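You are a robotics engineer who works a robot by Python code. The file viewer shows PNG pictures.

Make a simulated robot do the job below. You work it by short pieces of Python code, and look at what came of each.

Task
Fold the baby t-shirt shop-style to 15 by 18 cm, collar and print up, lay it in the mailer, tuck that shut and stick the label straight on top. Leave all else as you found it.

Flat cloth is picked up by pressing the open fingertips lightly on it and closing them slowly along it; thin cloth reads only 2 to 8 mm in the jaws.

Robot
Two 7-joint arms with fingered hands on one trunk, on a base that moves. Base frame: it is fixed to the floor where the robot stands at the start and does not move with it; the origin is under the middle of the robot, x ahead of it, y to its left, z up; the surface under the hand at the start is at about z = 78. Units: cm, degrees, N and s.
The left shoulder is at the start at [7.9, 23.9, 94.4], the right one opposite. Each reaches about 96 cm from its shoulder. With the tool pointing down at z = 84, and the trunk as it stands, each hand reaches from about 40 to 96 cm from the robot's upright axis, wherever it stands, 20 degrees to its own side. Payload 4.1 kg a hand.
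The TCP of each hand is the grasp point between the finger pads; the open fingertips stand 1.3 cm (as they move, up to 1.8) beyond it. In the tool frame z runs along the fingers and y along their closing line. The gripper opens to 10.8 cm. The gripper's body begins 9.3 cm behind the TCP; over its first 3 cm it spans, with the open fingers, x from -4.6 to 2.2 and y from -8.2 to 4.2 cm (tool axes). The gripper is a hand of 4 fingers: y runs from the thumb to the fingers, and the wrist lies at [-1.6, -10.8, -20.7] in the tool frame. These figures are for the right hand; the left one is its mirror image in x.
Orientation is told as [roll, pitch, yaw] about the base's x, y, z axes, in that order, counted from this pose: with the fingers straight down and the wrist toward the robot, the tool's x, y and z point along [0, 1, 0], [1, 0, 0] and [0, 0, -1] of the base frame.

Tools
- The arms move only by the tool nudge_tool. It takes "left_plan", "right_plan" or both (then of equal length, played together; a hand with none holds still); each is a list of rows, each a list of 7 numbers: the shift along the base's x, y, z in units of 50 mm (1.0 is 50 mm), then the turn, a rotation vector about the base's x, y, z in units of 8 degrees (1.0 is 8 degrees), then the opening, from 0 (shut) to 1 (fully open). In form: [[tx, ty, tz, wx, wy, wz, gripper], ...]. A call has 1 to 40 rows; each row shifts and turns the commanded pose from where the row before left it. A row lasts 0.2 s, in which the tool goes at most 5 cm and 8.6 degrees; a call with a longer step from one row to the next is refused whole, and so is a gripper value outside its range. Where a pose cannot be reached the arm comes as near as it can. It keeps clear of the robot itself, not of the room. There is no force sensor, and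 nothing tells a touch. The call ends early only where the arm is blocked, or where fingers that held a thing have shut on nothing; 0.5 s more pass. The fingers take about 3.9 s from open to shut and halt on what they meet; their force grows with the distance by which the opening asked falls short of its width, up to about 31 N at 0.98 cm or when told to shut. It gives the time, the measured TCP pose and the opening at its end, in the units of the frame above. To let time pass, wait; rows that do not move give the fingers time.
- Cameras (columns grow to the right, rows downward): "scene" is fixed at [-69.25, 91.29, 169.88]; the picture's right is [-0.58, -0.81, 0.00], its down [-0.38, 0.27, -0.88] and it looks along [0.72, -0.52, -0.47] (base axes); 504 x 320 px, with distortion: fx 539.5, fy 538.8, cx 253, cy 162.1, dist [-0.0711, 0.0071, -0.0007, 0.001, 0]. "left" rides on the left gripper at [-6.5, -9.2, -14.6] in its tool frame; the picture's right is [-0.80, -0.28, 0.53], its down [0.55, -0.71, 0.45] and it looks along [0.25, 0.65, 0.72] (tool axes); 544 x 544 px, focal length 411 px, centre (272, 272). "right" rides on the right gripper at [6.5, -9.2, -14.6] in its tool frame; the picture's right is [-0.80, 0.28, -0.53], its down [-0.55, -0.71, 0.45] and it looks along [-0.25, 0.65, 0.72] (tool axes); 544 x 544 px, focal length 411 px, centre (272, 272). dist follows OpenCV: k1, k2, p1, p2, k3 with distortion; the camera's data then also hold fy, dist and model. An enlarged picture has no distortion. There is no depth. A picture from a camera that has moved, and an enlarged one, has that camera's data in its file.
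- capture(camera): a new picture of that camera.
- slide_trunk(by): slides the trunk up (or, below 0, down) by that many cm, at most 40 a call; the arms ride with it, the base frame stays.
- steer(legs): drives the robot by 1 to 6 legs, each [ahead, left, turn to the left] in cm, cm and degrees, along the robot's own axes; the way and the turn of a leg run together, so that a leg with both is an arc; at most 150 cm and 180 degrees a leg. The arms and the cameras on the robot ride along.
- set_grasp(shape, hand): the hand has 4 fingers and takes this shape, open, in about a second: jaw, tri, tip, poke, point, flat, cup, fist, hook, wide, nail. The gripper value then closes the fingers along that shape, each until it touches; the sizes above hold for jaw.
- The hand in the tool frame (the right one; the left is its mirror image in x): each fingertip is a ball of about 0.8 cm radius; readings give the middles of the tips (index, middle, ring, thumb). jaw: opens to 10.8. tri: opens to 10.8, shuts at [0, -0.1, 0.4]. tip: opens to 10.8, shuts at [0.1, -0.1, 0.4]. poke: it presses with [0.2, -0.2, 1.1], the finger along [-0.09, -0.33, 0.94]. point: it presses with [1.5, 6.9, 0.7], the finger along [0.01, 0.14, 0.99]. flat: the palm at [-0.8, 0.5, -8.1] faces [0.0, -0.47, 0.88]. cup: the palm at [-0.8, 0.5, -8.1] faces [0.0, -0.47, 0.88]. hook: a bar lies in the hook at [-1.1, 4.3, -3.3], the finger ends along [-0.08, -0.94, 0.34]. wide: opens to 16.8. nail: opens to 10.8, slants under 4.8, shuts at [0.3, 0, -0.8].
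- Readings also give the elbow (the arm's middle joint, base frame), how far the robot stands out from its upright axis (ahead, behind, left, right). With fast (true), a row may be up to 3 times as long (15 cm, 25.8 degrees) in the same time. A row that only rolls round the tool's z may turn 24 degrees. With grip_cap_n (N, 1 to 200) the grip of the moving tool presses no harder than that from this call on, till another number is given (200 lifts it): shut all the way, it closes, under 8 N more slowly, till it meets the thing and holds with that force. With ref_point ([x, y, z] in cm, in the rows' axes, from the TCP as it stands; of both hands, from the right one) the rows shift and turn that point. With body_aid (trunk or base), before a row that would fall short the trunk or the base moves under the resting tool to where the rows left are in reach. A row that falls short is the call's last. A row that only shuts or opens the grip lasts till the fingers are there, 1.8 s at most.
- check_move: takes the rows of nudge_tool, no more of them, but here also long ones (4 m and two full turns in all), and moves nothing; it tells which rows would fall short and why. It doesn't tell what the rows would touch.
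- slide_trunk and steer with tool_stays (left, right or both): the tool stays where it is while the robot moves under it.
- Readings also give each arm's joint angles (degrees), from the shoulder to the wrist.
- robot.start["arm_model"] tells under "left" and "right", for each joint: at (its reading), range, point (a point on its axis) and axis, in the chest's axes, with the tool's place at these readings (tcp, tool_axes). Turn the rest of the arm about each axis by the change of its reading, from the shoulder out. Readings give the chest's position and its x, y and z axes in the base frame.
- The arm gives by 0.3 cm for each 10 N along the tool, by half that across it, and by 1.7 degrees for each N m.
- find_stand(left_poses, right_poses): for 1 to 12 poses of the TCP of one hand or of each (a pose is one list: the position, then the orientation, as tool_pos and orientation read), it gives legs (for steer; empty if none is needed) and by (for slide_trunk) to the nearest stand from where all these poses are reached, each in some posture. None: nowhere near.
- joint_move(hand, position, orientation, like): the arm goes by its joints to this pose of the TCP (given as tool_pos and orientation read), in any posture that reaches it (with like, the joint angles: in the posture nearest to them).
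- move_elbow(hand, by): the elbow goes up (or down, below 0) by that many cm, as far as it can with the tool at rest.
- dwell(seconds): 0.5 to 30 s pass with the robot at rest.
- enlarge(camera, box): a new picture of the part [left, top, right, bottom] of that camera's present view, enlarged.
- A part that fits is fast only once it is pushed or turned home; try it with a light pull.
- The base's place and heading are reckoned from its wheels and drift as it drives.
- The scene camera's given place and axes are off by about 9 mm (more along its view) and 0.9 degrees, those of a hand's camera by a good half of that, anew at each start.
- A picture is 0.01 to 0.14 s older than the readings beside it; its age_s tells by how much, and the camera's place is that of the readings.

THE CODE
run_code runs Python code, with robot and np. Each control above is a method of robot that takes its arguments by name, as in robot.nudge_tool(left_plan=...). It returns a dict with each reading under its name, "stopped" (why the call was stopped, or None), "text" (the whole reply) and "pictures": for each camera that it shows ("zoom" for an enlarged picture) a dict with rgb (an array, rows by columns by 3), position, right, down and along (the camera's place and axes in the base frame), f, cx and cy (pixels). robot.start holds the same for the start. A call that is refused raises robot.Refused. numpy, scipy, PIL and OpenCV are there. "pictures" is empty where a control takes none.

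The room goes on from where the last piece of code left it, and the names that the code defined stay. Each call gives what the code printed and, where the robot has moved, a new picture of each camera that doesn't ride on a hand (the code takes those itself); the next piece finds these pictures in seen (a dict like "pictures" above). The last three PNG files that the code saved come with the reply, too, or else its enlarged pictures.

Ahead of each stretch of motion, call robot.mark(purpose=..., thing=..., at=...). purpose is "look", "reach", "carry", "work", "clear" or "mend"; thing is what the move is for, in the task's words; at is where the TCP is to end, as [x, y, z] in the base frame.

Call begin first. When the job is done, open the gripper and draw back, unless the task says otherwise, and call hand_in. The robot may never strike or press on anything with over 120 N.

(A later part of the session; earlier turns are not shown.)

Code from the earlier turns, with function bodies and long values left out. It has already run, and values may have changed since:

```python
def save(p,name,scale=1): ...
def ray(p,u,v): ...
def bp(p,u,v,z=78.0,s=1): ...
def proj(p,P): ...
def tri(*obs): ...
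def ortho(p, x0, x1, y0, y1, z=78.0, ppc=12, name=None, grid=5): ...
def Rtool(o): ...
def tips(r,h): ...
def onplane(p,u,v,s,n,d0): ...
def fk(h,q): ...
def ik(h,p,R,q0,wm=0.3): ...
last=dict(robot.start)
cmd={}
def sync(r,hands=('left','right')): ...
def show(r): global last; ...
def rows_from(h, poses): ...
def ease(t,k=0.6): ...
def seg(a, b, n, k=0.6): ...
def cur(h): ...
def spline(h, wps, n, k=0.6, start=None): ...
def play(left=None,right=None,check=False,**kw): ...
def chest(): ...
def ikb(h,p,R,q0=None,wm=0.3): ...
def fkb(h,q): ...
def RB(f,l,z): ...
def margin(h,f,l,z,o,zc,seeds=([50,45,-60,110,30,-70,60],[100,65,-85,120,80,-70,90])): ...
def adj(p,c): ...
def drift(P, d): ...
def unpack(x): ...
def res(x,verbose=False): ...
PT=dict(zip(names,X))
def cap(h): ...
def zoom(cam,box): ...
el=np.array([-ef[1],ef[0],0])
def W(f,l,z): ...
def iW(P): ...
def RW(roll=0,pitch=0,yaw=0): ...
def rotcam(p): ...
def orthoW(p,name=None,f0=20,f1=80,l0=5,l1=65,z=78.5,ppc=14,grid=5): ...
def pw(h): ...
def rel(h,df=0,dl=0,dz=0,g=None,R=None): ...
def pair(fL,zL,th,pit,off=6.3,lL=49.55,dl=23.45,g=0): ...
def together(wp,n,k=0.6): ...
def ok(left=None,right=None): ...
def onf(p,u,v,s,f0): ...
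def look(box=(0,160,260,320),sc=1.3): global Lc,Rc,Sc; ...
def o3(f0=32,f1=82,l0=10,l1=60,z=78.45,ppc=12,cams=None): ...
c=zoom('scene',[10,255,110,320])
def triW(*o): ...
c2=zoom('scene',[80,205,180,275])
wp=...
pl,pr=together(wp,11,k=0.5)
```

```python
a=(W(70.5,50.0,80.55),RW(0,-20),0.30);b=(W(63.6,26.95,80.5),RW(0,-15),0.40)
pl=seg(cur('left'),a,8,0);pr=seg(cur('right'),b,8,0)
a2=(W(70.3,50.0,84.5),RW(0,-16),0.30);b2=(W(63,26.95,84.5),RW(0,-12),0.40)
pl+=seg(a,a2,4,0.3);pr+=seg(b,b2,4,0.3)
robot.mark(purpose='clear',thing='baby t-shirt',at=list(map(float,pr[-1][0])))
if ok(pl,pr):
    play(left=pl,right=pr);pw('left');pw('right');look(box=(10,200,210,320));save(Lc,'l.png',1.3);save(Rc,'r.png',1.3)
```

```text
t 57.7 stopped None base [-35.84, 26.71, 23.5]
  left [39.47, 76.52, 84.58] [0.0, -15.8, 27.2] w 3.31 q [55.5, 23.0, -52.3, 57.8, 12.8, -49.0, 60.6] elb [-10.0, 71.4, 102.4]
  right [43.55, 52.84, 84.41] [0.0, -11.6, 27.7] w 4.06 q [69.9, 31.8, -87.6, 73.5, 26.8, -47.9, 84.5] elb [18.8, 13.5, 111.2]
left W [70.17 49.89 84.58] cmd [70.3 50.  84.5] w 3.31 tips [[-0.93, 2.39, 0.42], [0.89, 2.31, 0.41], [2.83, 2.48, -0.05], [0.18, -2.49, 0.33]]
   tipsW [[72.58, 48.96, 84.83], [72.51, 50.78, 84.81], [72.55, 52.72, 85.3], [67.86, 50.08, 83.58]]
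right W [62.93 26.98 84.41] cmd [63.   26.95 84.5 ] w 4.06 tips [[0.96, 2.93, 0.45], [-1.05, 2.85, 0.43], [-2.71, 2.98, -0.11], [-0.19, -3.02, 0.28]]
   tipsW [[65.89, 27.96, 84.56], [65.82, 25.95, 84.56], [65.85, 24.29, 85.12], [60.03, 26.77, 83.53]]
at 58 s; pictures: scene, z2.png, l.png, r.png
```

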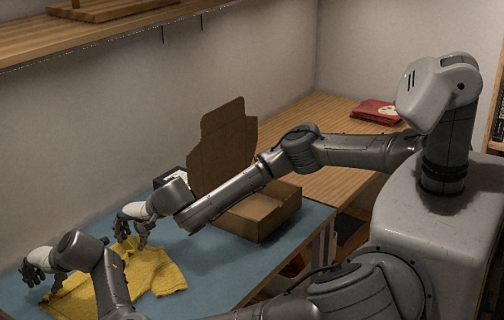

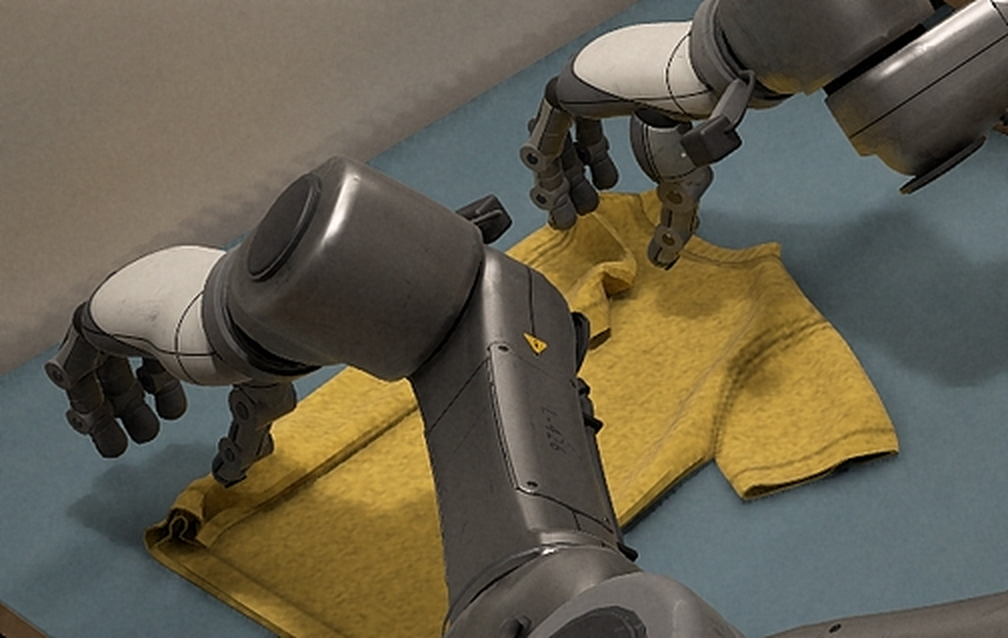

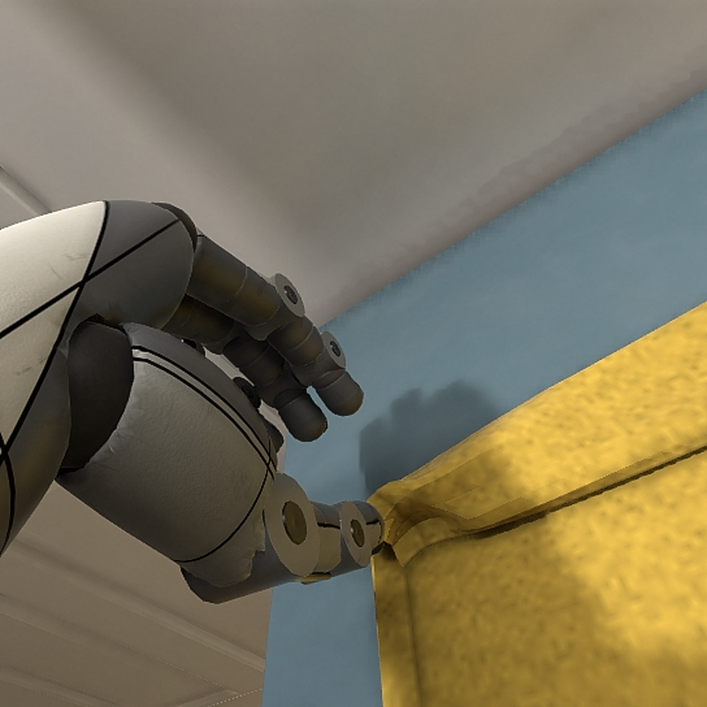

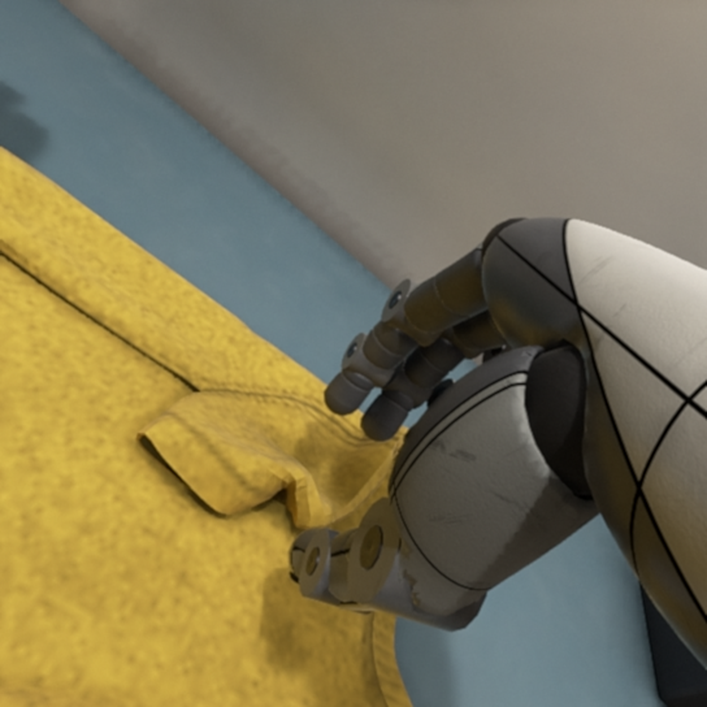

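```python
a=zoom('right',[90,270,330,450]);save(a,'r.png',1.7)
b=zoom('scene',[30,280,90,320]);save(b,'z2.png',1.7)
c=zoom('scene',[105,225,165,275]);save(c,'z3.png',1.7)
```

```text
at 58 s; pictures: r.png, z2.png, z3.png
```

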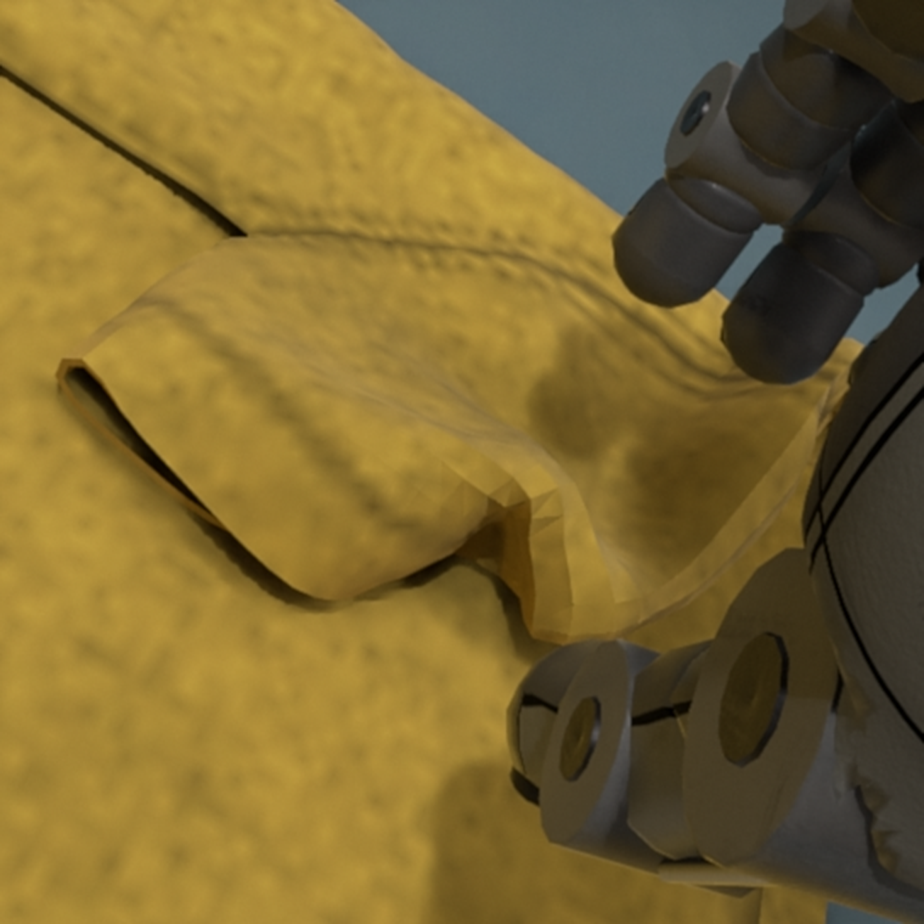

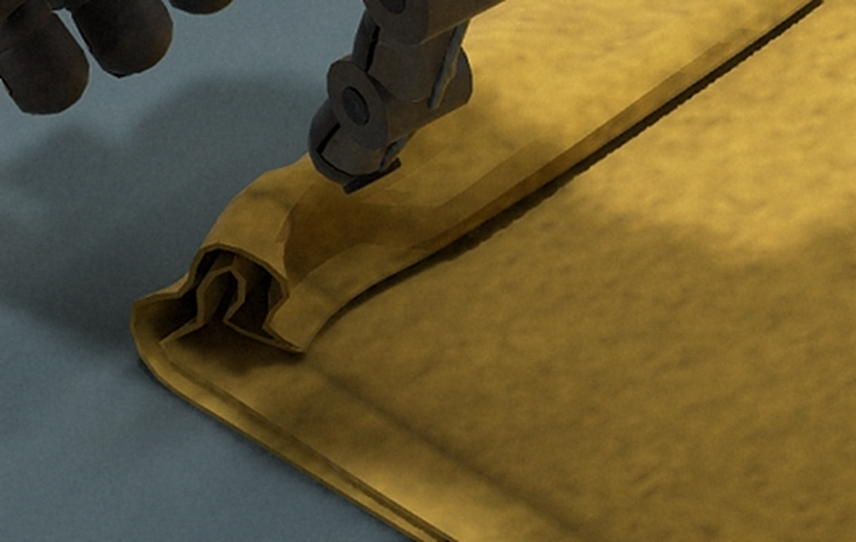

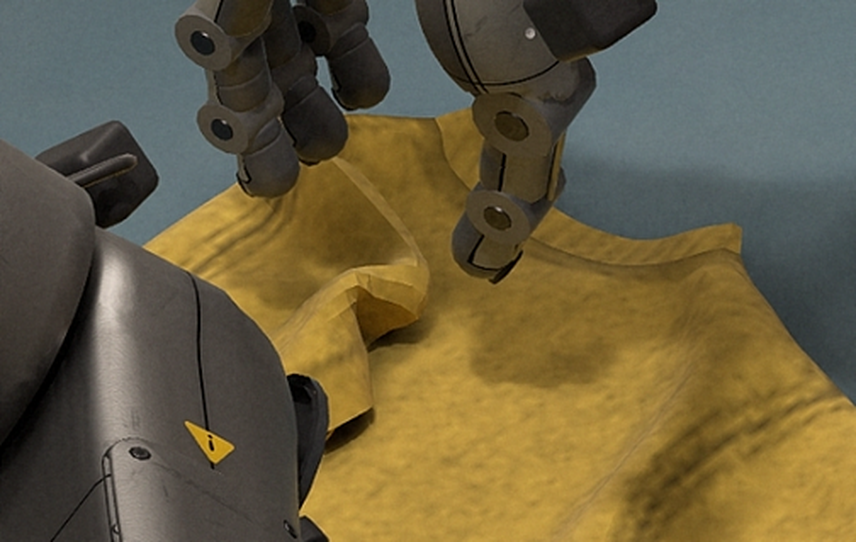

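```python
print('tail',triW((Lc,402,565,1.3),(b,303,351,1.7)))
def onl(p,u,v,s,l0):
    o,d=ray(p,(u+.5)/s-.5,(v+.5)/s-.5);return iW(o+d*(l0-el@o)/(el@d)).round(2)
for uv in((215,247),(135,305),(145,365),(280,290),(265,330),(420,540)):print(uv,onl(b,*uv,1.7,51.8),onl(b,*uv,1.7,52.3))
print('hump',triW((a,510,503,1.7),(c,355,287,1.7)),triW((a,535,637,1.7),(c,420,318,1.7)),triW((a,325,600,1.7),(c,372,408,1.7)))
o3(f0=45,f1=80,l0=14,l1=58,z=79.0,ppc=14)
```

```text
tail (array([69.22, 51.15, 78.89]), [0.1, 0.1])
(215, 247) [69.95 51.8  81.56] [69.22 52.3  82.28]
(135, 305) [72.75 51.8  78.97] [71.99 52.3  79.7 ]
(145, 365) [72.93 51.8  77.4 ] [72.17 52.3  78.15]
(280, 290) [68.4  51.8  81.18] [67.67 52.3  81.9 ]
(265, 330) [69.12 51.8  79.9 ] [68.39 52.3  80.63]
(420, 540) [66.16 51.8  76.03] [65.45 52.3  76.78]
hump (array([63.43, 27.78, 81.75]), [0.04, 0.04]) (array([63.19, 26.05, 79.74]), [0.07, 0.07]) (array([62.63, 28.73, 78.95]), [0.05, 0.05])
at 58 s; pictures: o.png
```

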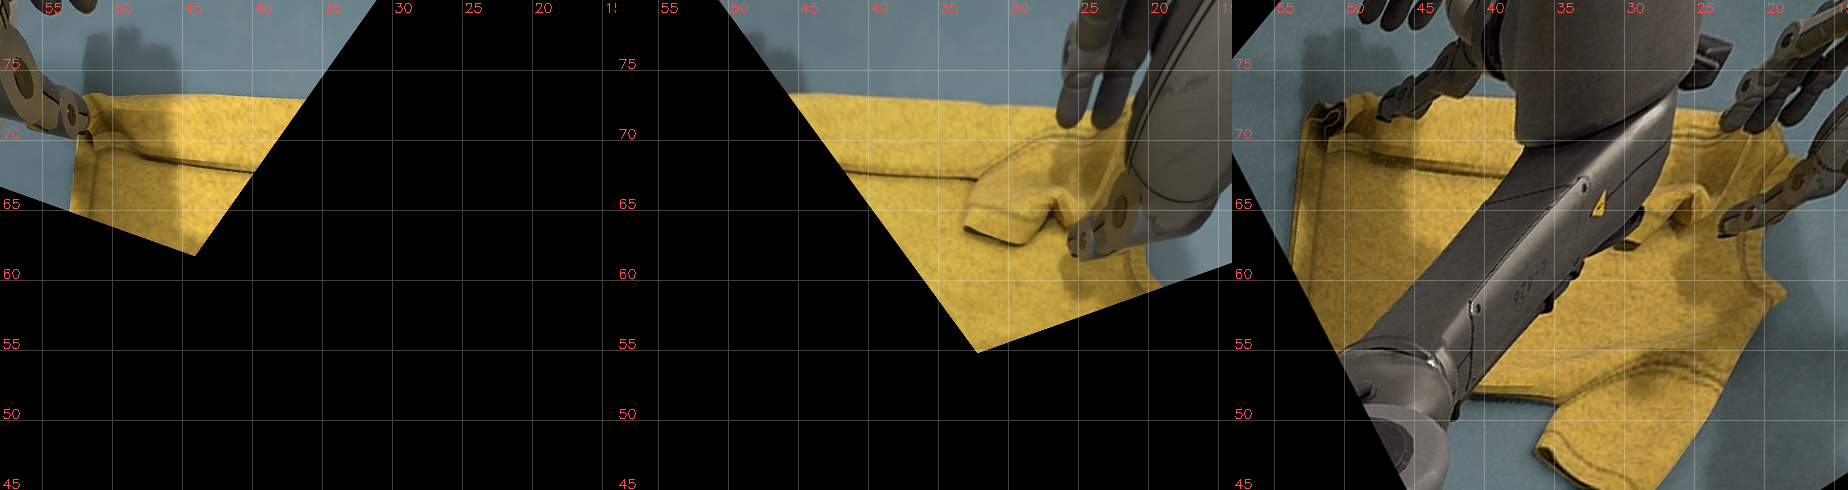

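```python
wp=[((W(67.2,50.2,83.2),RW(0,-14),0.1),(W(65.2,27.6,84.2),RW(0,-10),0.15)),
    ((W(68.4,50.2,81.6),RW(0,-12),0.03),(W(64.8,27.7,82.4),RW(0,-8),0.03)),
    ((W(70.2,50.2,80.3),RW(0,-12),0.03),(W(63.8,27.7,80.6),RW(0,-8),0.03)),
    ((W(71.4,50.2,79.7),RW(0,-12),0.03),(W(63.1,27.7,79.85),RW(0,-8),0.03))]
pl,pr=together(wp,12,k=0.5)
robot.mark(purpose='work',thing='baby t-shirt',at=list(map(float,pr[-1][0])))
if ok(pl,pr):
    play(left=pl,right=pr);pw('left');pw('right');look(box=(10,200,210,320));save(Lc,'l.png',1.3);save(Rc,'r.png',1.3)
    b=zoom('scene',[20,275,90,320]);save(b,'z2.png',1.7)
```

```text
t 61.3 stopped None base [-35.84, 26.71, 23.5]
  left [40.41, 77.23, 79.82] [0.1, -12.0, 27.2] w 0.27 q [58.2, 17.4, -53.7, 42.3, 17.9, -41.5, 56.3] elb [-7.5, 68.0, 102.7]
  right [43.32, 53.58, 79.87] [-0.1, -8.1, 27.7] w 0.0 q [68.8, 27.0, -89.6, 65.4, 30.8, -44.3, 81.8] elb [17.7, 16.1, 109.3]
left W [71.33 50.09 79.82] cmd [71.4 50.2 79.7] w 0.27 tips [[-0.86, 0.86, 0.38], [0.99, 0.87, 0.57], [2.77, 0.96, 0.01], [-0.15, -1.05, 0.38]]
   tipsW [[72.25, 49.23, 79.63], [72.3, 51.08, 79.45], [72.28, 52.86, 80.01], [70.38, 49.95, 79.23]]
right W [63.07 27.74 79.87] cmd [63.1  27.7  79.85] w 0.0 tips [[0.76, 0.64, 0.4], [-0.98, 0.52, 0.46], [-2.66, 0.16, -0.01], [0.18, -0.88, 0.24]]
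   tipsW [[63.75, 28.51, 79.56], [63.66, 26.77, 79.49], [63.24, 25.08, 79.91], [62.23, 27.92, 79.51]]
at 61 s; pictures: scene, l.png, r.png, z2.png
```

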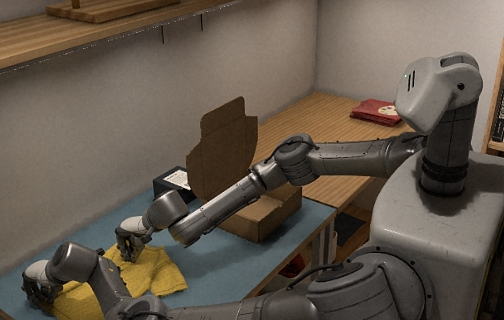

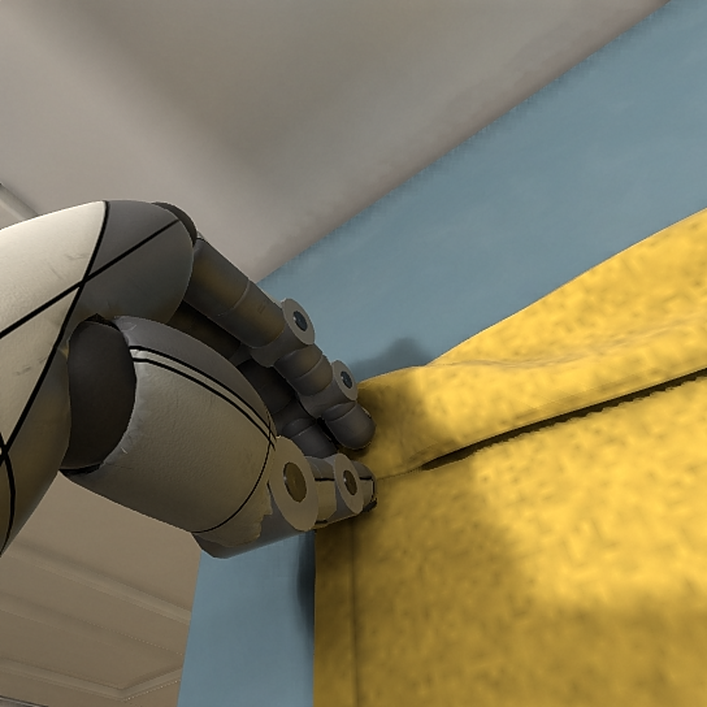

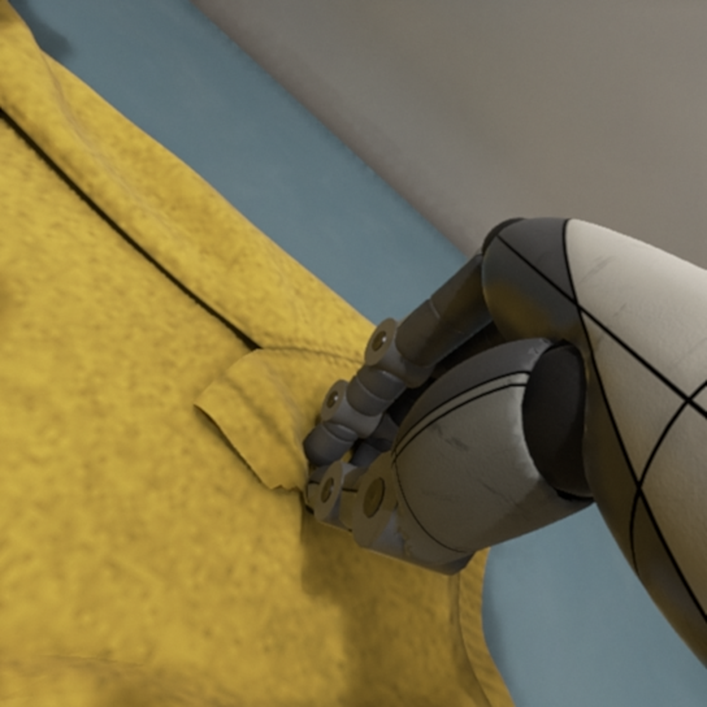

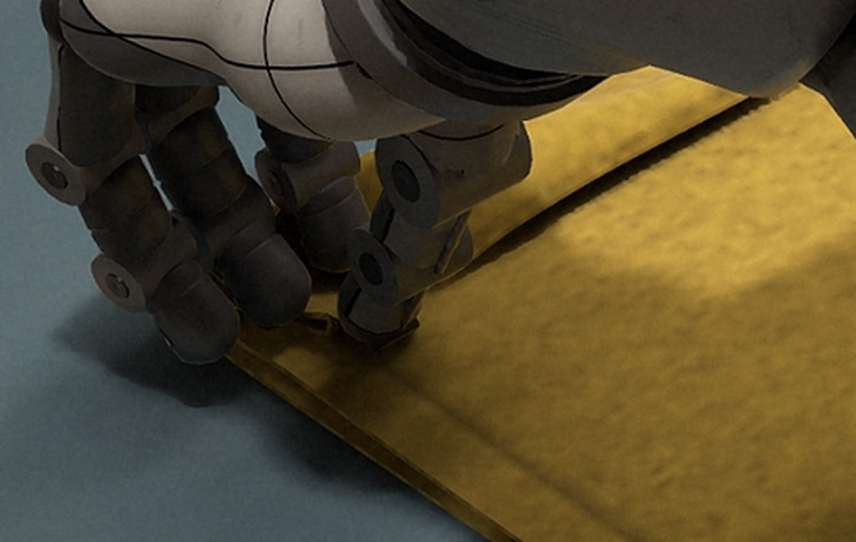

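```python
wp=[((W(71.2,50.2,83),RW(0,-12),0.03),(W(63,27.7,83),RW(0,-8),0.03)),
    ((W(65,52,90),RW(0,-4,-3),0.1),(W(57,27,90),RW(0,-2,-3),0.15)),
    ((W(55,54,94),RW(0,0,-5.3),0.2),(W(48,25,94),RW(0,0,-5.3),0.3))]
pl,pr=together(wp,14,k=0.6)
robot.mark(purpose='reach',thing='baby t-shirt',at=list(map(float,pr[-1][0])))
if ok(pl,pr):
    play(left=pl,right=pr);pw('left');pw('right');look(box=(10,200,210,320));save(Lc,'l.png',1.3);save(Rc,'r.png',1.3)
    o3(f0=40,f1=82,l0=14,l1=58,z=78.7,ppc=14)
```

```text
t 65.4 stopped None base [-35.84, 26.71, 23.5]
  left [23.98, 73.09, 94.15] [0.3, 0.3, 22.0] w 2.07 q [51.0, 41.1, -44.6, 101.2, 36.0, -82.9, 53.9] elb [-17.9, 80.8, 105.09]
  right [31.14, 44.24, 93.97] [0.1, 0.1, 22.3] w 3.04 q [76.1, 49.0, -84.1, 111.7, 43.3, -72.8, 90.7] elb [20.3, 4.5, 119.4]
left W [54.83 53.95 94.15] cmd [55. 54. 94.] w 2.07 tips [[-0.87, 1.78, 0.37], [0.9, 1.89, 0.52], [2.76, 1.93, -0.02], [0.1, -1.86, 0.28]]
   tipsW [[56.52, 52.92, 93.77], [56.79, 54.68, 93.62], [57.01, 56.52, 94.17], [52.99, 54.22, 93.88]]
right W [47.96 25.03 93.97] cmd [48. 25. 94.] w 3.04 tips [[0.76, 2.4, 0.45], [-1.05, 2.41, 0.54], [-2.81, 2.39, -0.01], [-0.19, -2.34, 0.32]]
   tipsW [[50.42, 25.58, 93.52], [50.27, 23.78, 93.42], [50.1, 22.02, 93.97], [45.61, 25.05, 93.65]]
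at 65 s; pictures: scene, l.png, r.png, o.png
```

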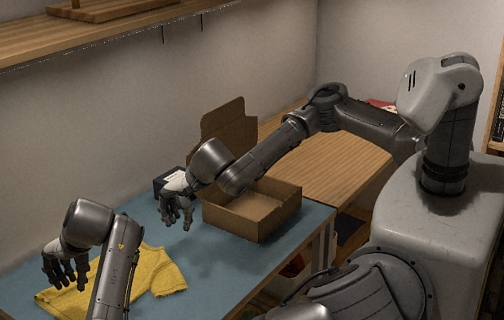

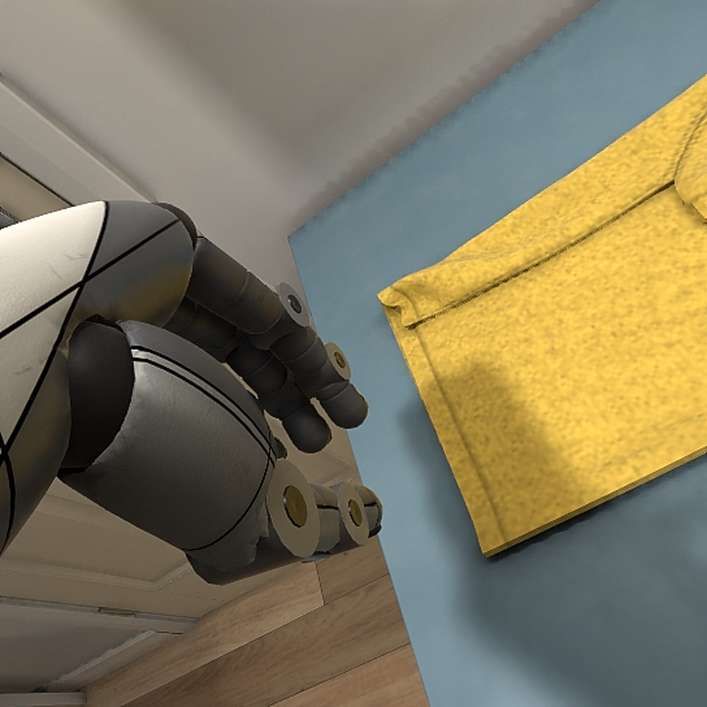

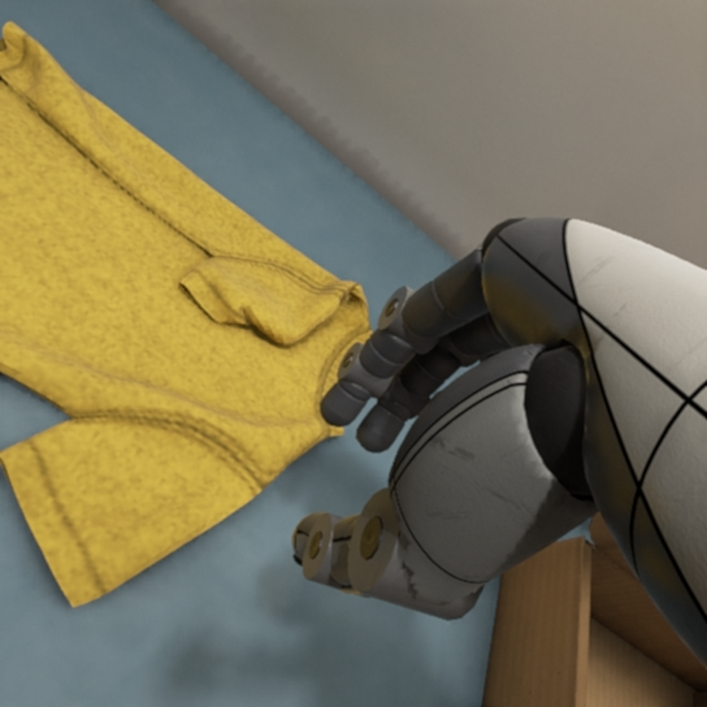

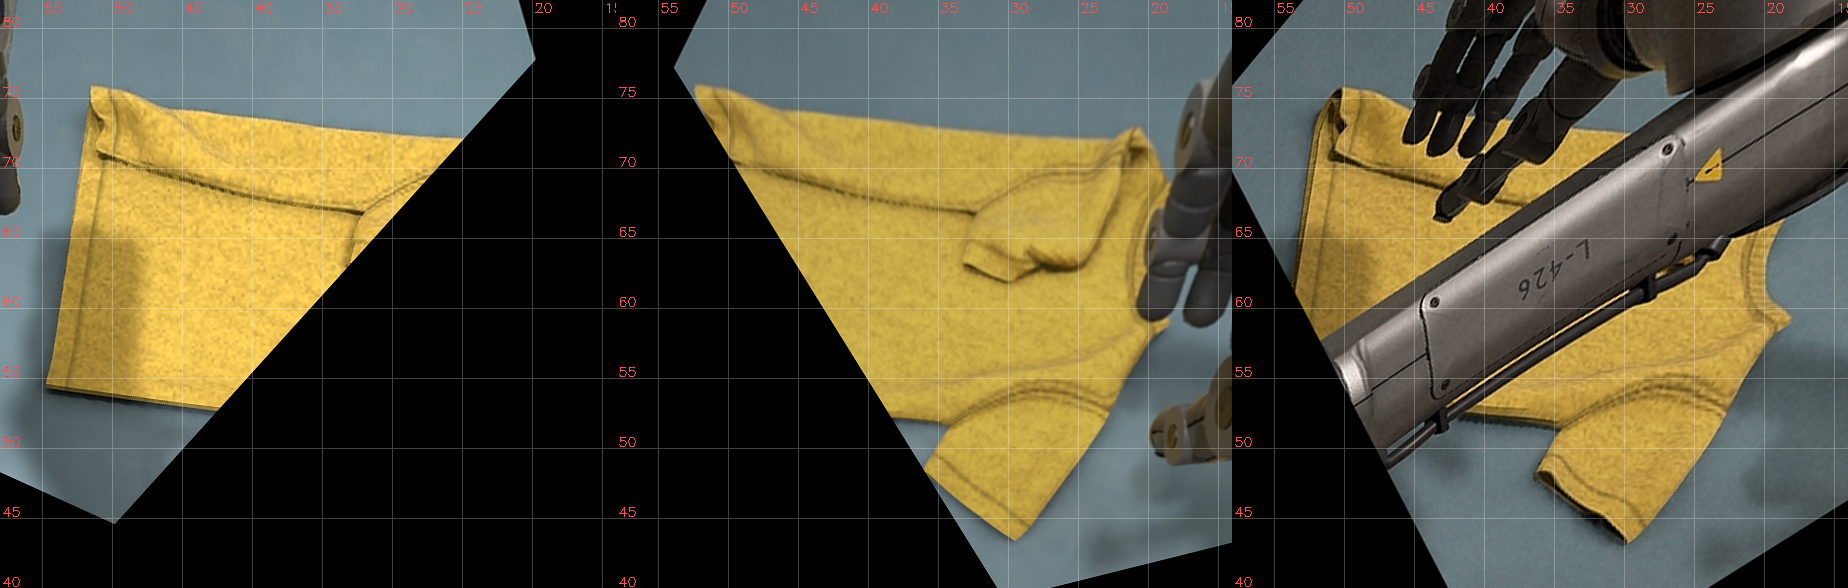

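```python
YAW=19.8
ef=np.array([np.cos(np.radians(YAW)),np.sin(np.radians(YAW)),0]);el=np.array([-ef[1],ef[0],0])
o3(f0=36,f1=74,l0=22,l1=66,z=78.6,ppc=20,cams=[Lc,Rc])
print('robot',iW([*last['robot x, y, heading'][:2],0]));pw('left');pw('right')
for n in ('bflb','bflt','bblt','bfrt','bbrt','tfl','d1','d2','lb1','lb2'):print(n,iW(PT[n]))
a=zoom('left',[260,190,420,290]);save(a,'l.png',1.5)
Lf1,Rf1,Sf1=Lc,Rc,Sc
```

```text
robot [-24.67  37.27   0.  ]
left W [47.32 60.65 94.15] cmd [47.48 60.72 94.  ] w 2.07 tips [[-0.87, 1.78, 0.37], [0.9, 1.89, 0.52], [2.76, 1.93, -0.02], [0.1, -1.86, 0.28]]
   tipsW [[49.13, 59.85, 93.77], [49.17, 61.62, 93.62], [49.14, 63.48, 94.17], [45.46, 60.68, 93.88]]
right W [44.28 31.08 93.97] cmd [44.33 31.05 94.  ] w 3.04 tips [[0.76, 2.4, 0.45], [-1.05, 2.41, 0.54], [-2.81, 2.39, -0.01], [-0.19, -2.34, 0.32]]
   tipsW [[46.65, 31.94, 93.52], [46.74, 30.13, 93.42], [46.8, 28.37, 93.97], [41.95, 30.78, 93.65]]
bflb [35.36  9.06 78.17]
bflt [35.59  8.68 85.35]
bblt [56.15  8.73 85.16]
bfrt [ 34.93 -13.9   85.98]
bbrt [ 55.82 -14.66  85.52]
tfl [82.92 67.11 78.05]
d1 [66.33  8.41 78.14]
d2 [76.92  8.33 78.14]
lb1 [73.86  6.66 85.95]
lb2 [74.26 -1.41 85.47]
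at 65 s; pictures: o.png, l.png
```

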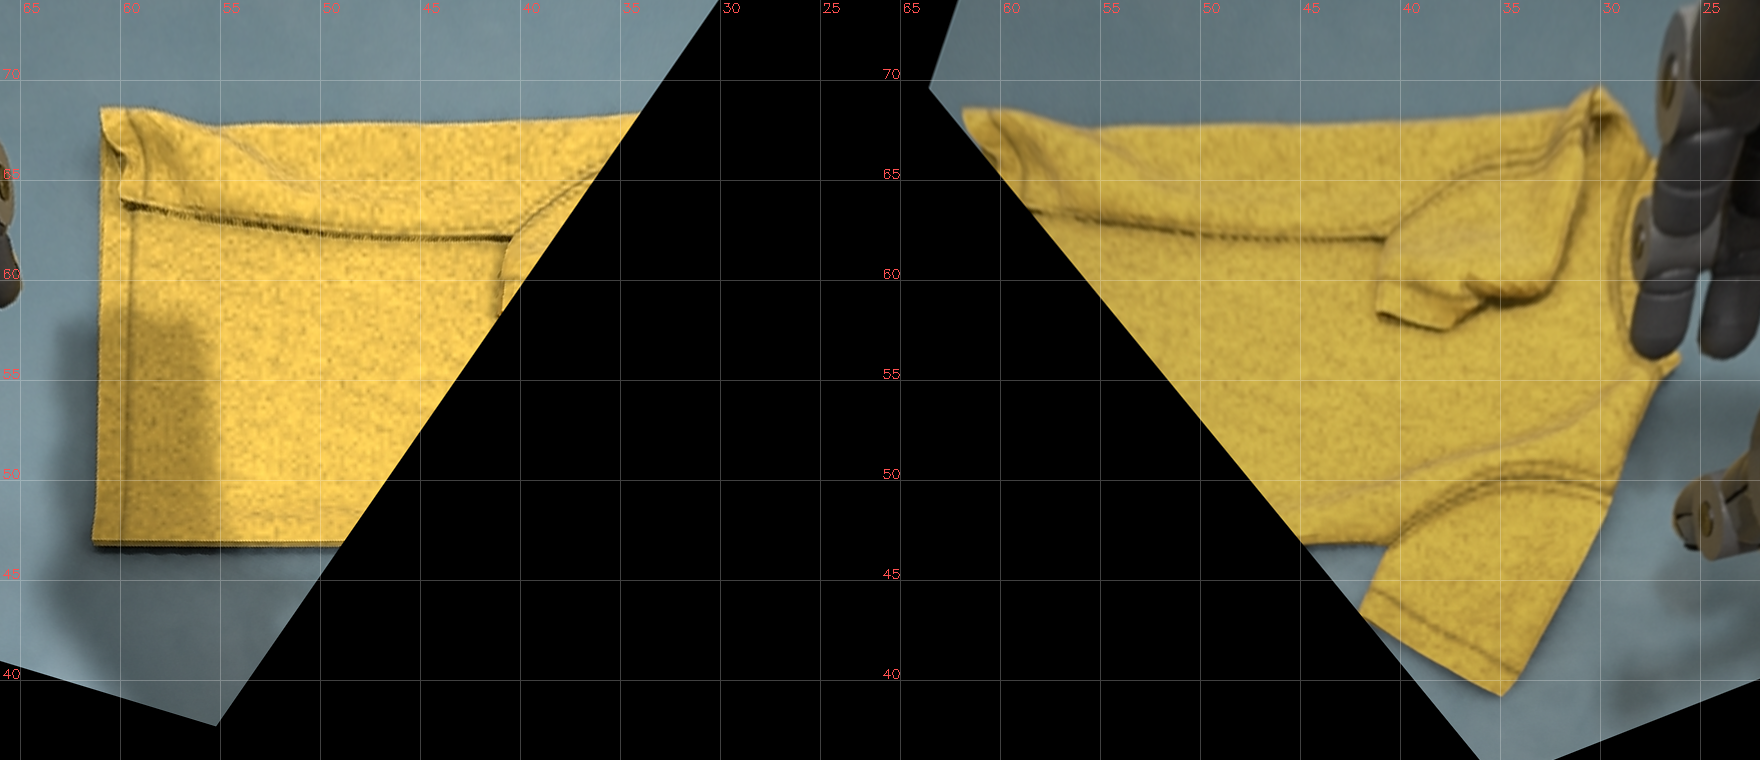

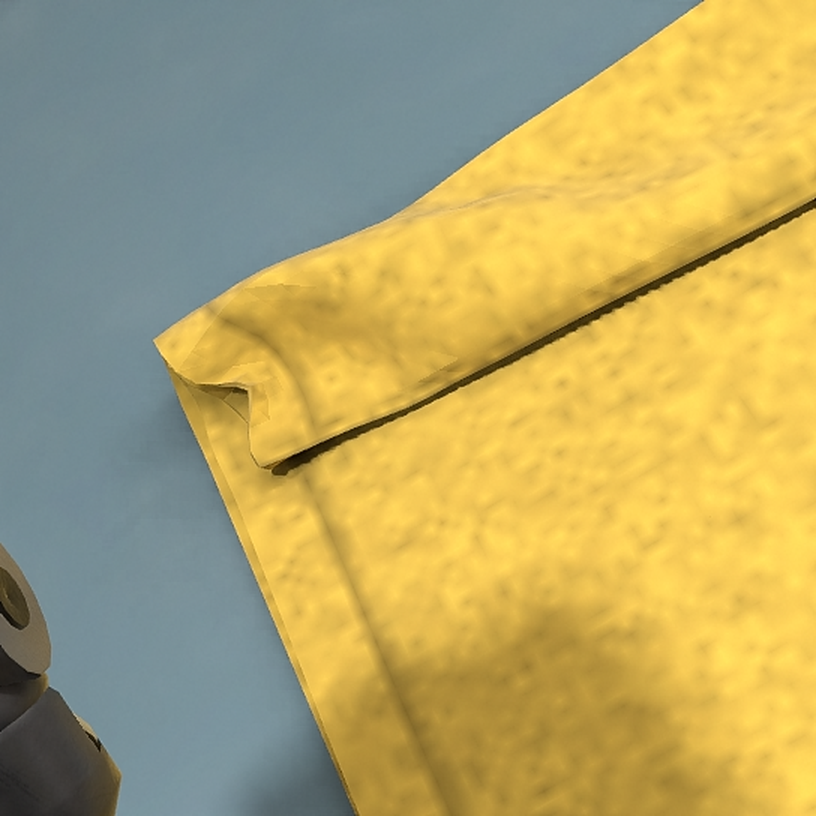

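```python
robot.mark(purpose='reach',thing='baby t-shirt',at=list(map(float,W(42.8,35.2,80))))
r=robot.steer(legs=[[10.3,5.5,-3.7]],tool_stays='both');show(r);sync(r)
print('robot',iW([*last['robot x, y, heading'][:2],0]));pw('left');pw('right')
look(box=(10,200,210,320))
a=zoom('left',[330,360,470,460]);save(a,'l.png',1.5)
o3(f0=36,f1=74,l0=22,l1=66,z=78.6,ppc=20,cams=[Lc,Rc])
```

```text
t 68.5 stopped None base [-28.26, 35.09, 19.8]
  left [24.42, 72.68, 94.22] [-0.2, 0.2, 21.8] w 2.07 q [42.7, 44.4, -44.4, 124.4, 30.9, -96.4, 67.5] elb [-11.2, 89.8, 102.1]
  right [31.38, 43.84, 94.1] [-0.1, 0.2, 21.8] w 3.04 q [73.5, 56.2, -85.7, 130.5, 38.2, -78.4, 97.0] elb [25.2, 4.6, 119.6]
robot [-14.7   42.59   0.  ]
left W [47.6  60.11 94.22] cmd [47.6  60.11 94.22] w 2.07 tips [[-0.87, 1.78, 0.37], [0.9, 1.89, 0.52], [2.76, 1.93, -0.02], [0.1, -1.86, 0.28]]
   tipsW [[49.4, 59.3, 93.85], [49.45, 61.07, 93.69], [49.43, 62.94, 94.22], [45.73, 60.15, 93.95]]
right W [44.38 30.62 94.1 ] cmd [44.38 30.62 94.1 ] w 3.04 tips [[0.76, 2.4, 0.45], [-1.05, 2.41, 0.54], [-2.81, 2.39, -0.01], [-0.19, -2.34, 0.32]]
   tipsW [[46.75, 31.46, 93.64], [46.82, 29.65, 93.55], [46.86, 27.89, 94.11], [42.04, 30.35, 93.79]]
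at 68 s; pictures: scene, z2.png, l.png, o.png
```

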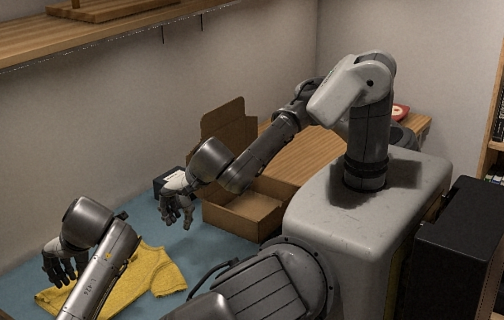

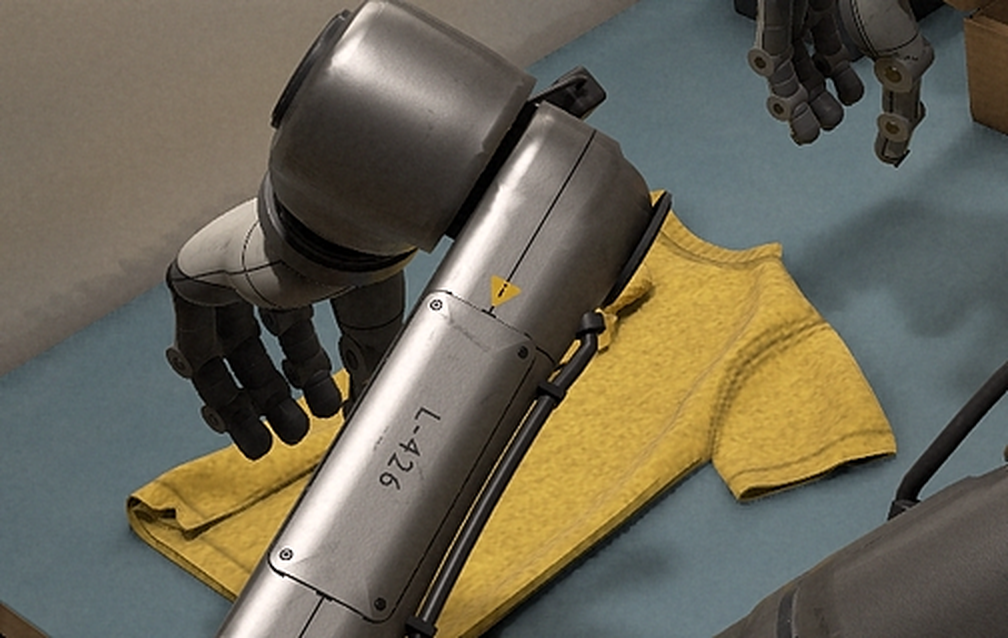

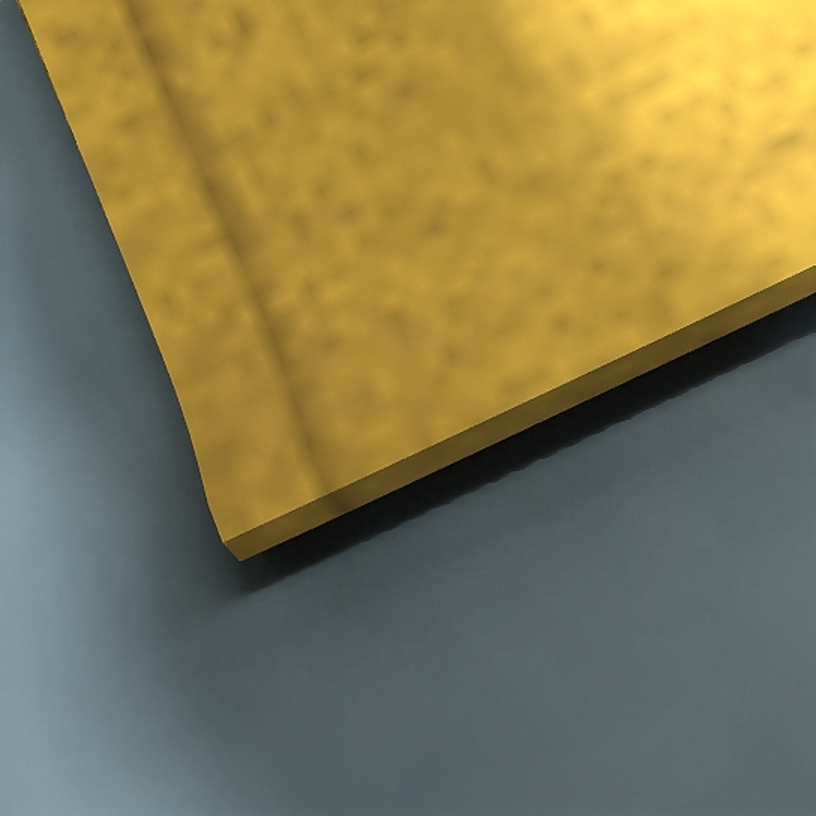

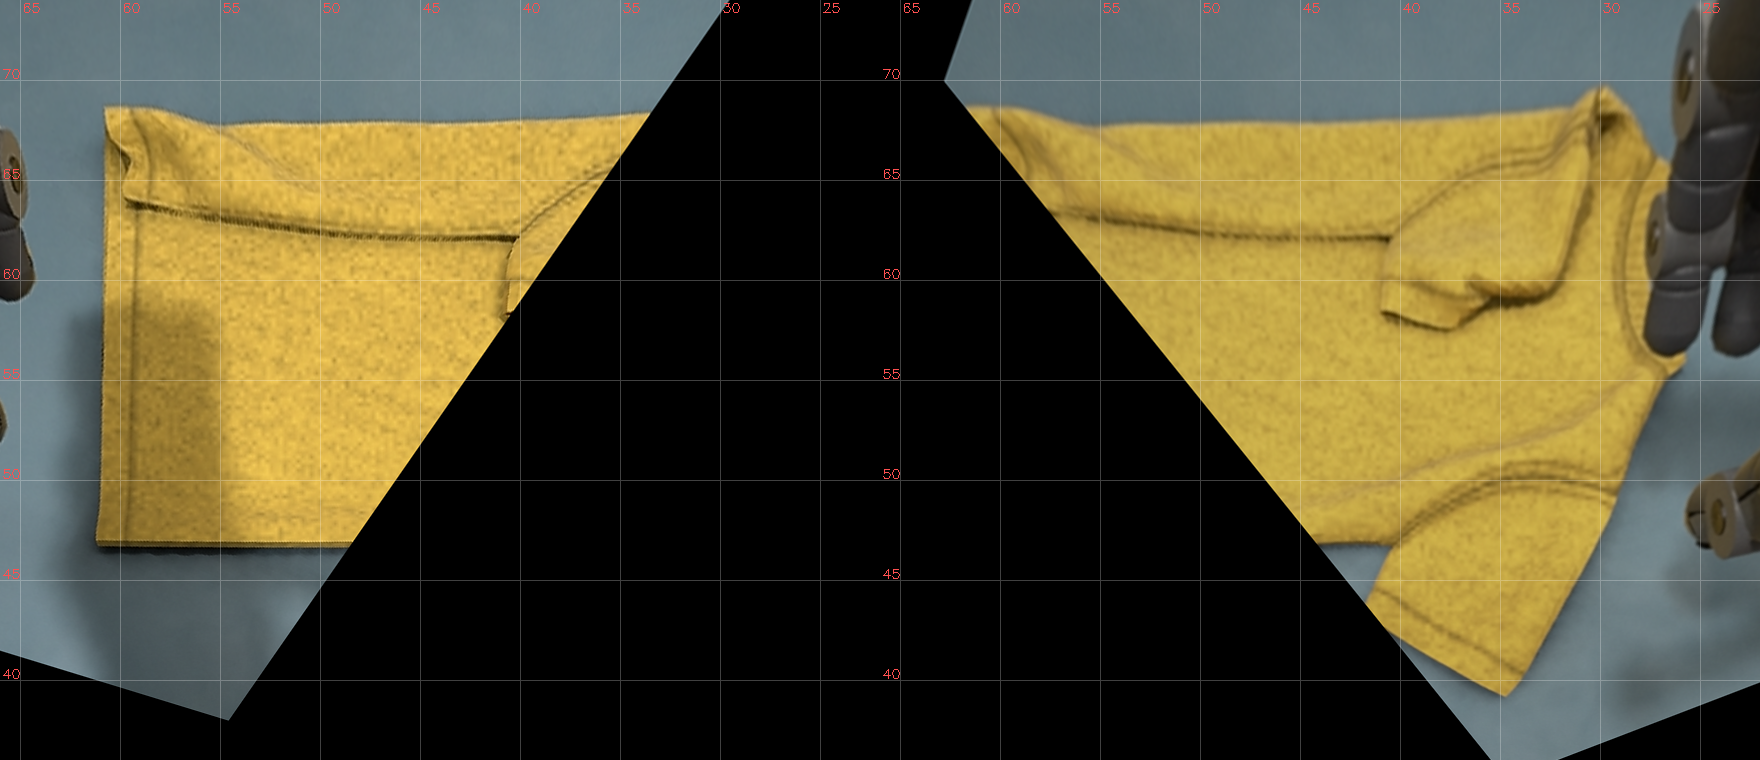

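```python
gl=(W(49.6,59.25,79.1),RW(0,-2),0.215);gr=(W(42.95,35.3,79.2),RW(0,-1),0.27)
wp=[((W(49.5,59.3,83),RW(0,-2),0.215),(W(43,35.1,83),RW(0,-1),0.27)),((W(49.6,59.25,80.2),RW(0,-2),0.215),(W(42.95,35.3,80.2),RW(0,-1),0.27))]
pl,pr=together(wp,11,k=0.7)
pl+=seg(pl[-1],gl,2,0);pr+=seg(pr[-1],gr,2,0)
if ok(pl,pr):
    play(left=pl,right=pr);pw('left');pw('right');look(box=(10,200,210,320))
    a=zoom('left',[210,280,370,440]);save(a,'l.png',1.3);save(Rc,'r.png',1.3)
```

```text
t 71.5 stopped None base [-28.28, 35.08, 19.8]
  left [26.57, 72.57, 79.45] [0.0, -1.9, 19.7] w 2.26 q [33.5, 39.2, -53.5, 108.9, 14.8, -76.2, 65.8] elb [-14.4, 86.8, 96.1]
  right [28.44, 47.82, 79.46] [-0.1, -1.0, 19.9] w 2.92 q [61.5, 41.9, -94.2, 117.5, 19.2, -77.8, 105.2] elb [24.3, 10.1, 108.5]
left W [49.58 59.28 79.45] cmd [49.6  59.25 79.1 ] w 2.26 tips [[-0.92, 1.88, 0.42], [0.84, 1.9, 0.43], [2.78, 2.02, 0.01], [0.1, -1.86, 0.28]]
   tipsW [[51.47, 58.36, 79.09], [51.5, 60.12, 79.08], [51.61, 62.06, 79.51], [47.73, 59.38, 79.11]]
right W [42.96 35.36 79.46] cmd [42.95 35.3  79.2 ] w 2.92 tips [[0.82, 2.21, 0.4], [-1.01, 2.31, 0.49], [-2.75, 2.32, 0.0], [-0.13, -2.39, 0.27]]
   tipsW [[45.17, 36.18, 79.1], [45.28, 34.35, 79.01], [45.28, 32.61, 79.51], [40.57, 35.22, 79.15]]
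at 71 s; pictures: scene, z2.png, l.png, r.png
```

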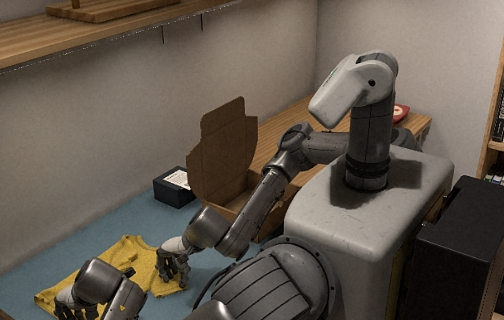

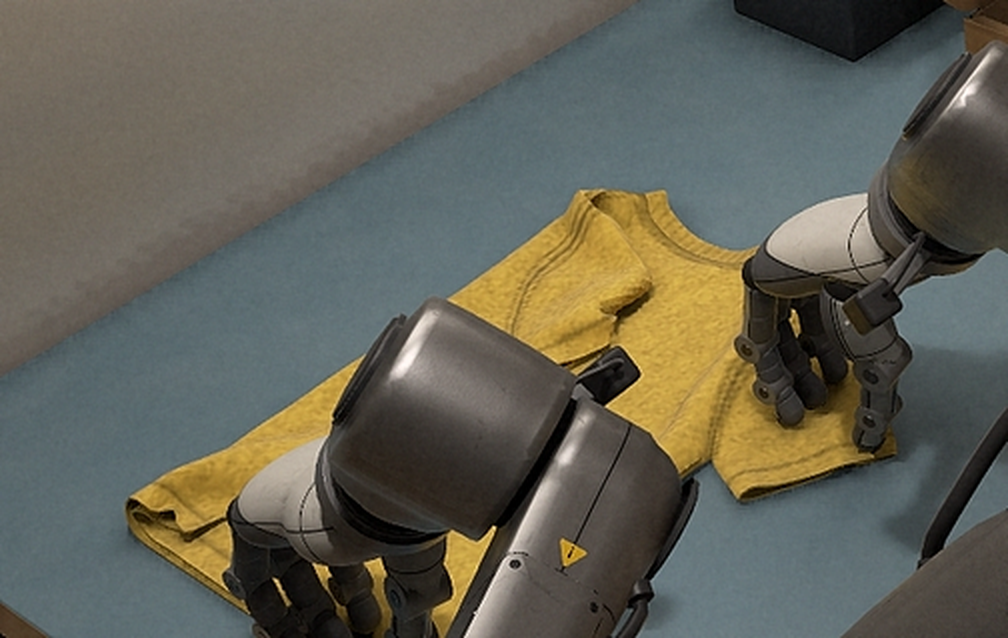

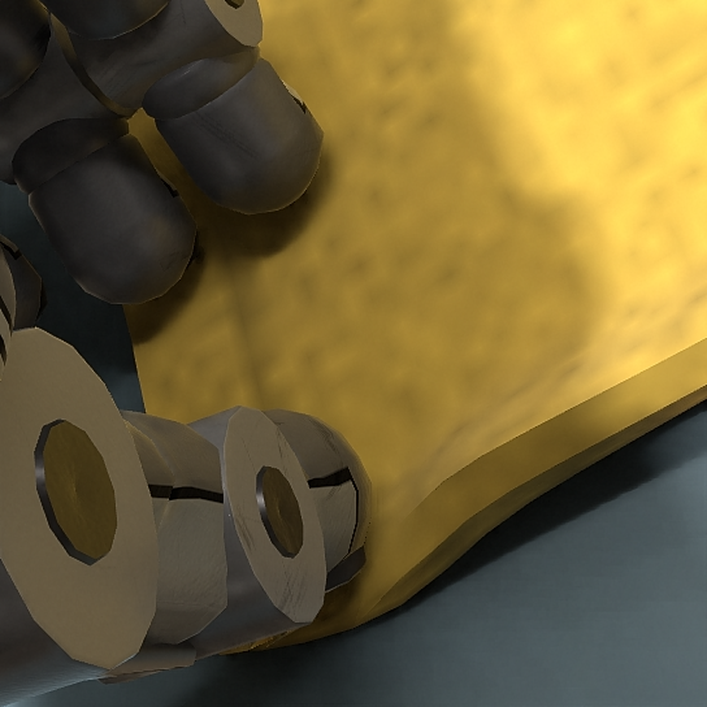

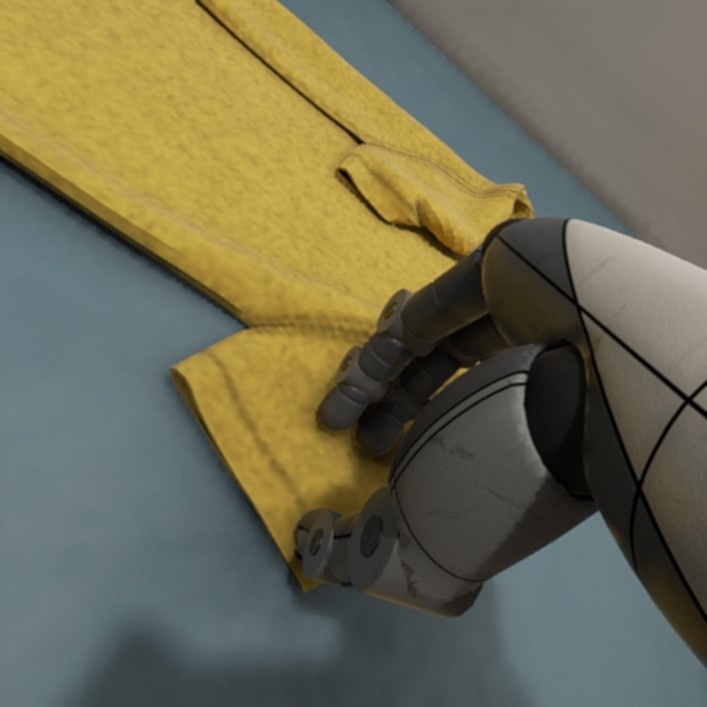

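```python
robot.mark(purpose='work',thing='baby t-shirt',at=list(map(float,cmd['right']['p'])))
a=rel('left',0.4,0,-0.05,g=0,R=RW(0,-3));b=rel('right',0.5,0,-0.05,g=0,R=RW(0,-2))
pl=seg(cur('left'),a,10,0)+[a]*2;pr=seg(cur('right'),b,10,0)+[b]*2
play(left=pl,right=pr);pw('left');pw('right');look(box=(10,200,210,320))
a=zoom('left',[210,280,370,440]);save(a,'l.png',1.3);save(Rc,'r.png',1.3)
o3(f0=36,f1=74,l0=22,l1=66,z=78.6,ppc=14)
```

```text
t 74.4 stopped None base [-28.27, 35.08, 19.8]
  left [27.09, 72.65, 79.31] [0.1, -3.3, 19.6] w 0.12 q [33.3, 38.8, -53.7, 108.2, 13.1, -75.0, 66.0] elb [-14.4, 86.6, 95.8]
  right [29.02, 47.97, 79.34] [-0.1, -2.2, 19.9] w 0.35 q [61.2, 41.7, -94.2, 116.8, 17.8, -77.6, 105.2] elb [24.2, 10.1, 108.3]
left W [50.1  59.18 79.31] cmd [50.   59.25 79.05] w 0.12 tips [[-1.41, 0.54, 0.28], [0.9, 0.79, 0.29], [2.81, 0.39, 0.12], [-0.29, 0.1, -0.08]]
   tipsW [[50.65, 57.77, 79.06], [50.91, 60.08, 79.07], [50.5, 61.99, 79.22], [50.19, 58.89, 79.4]]
right W [43.55 35.3  79.34] cmd [43.45 35.3  79.15] w 0.35 tips [[1.12, 1.05, 0.38], [-1.02, 0.77, 0.25], [-2.72, 0.56, -0.09], [0.32, -0.09, -0.04]]
   tipsW [[44.62, 36.43, 79.0], [44.33, 34.28, 79.12], [44.11, 32.59, 79.46], [43.46, 35.62, 79.38]]
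at 75 s; pictures: scene, l.png, r.png, o.png
```

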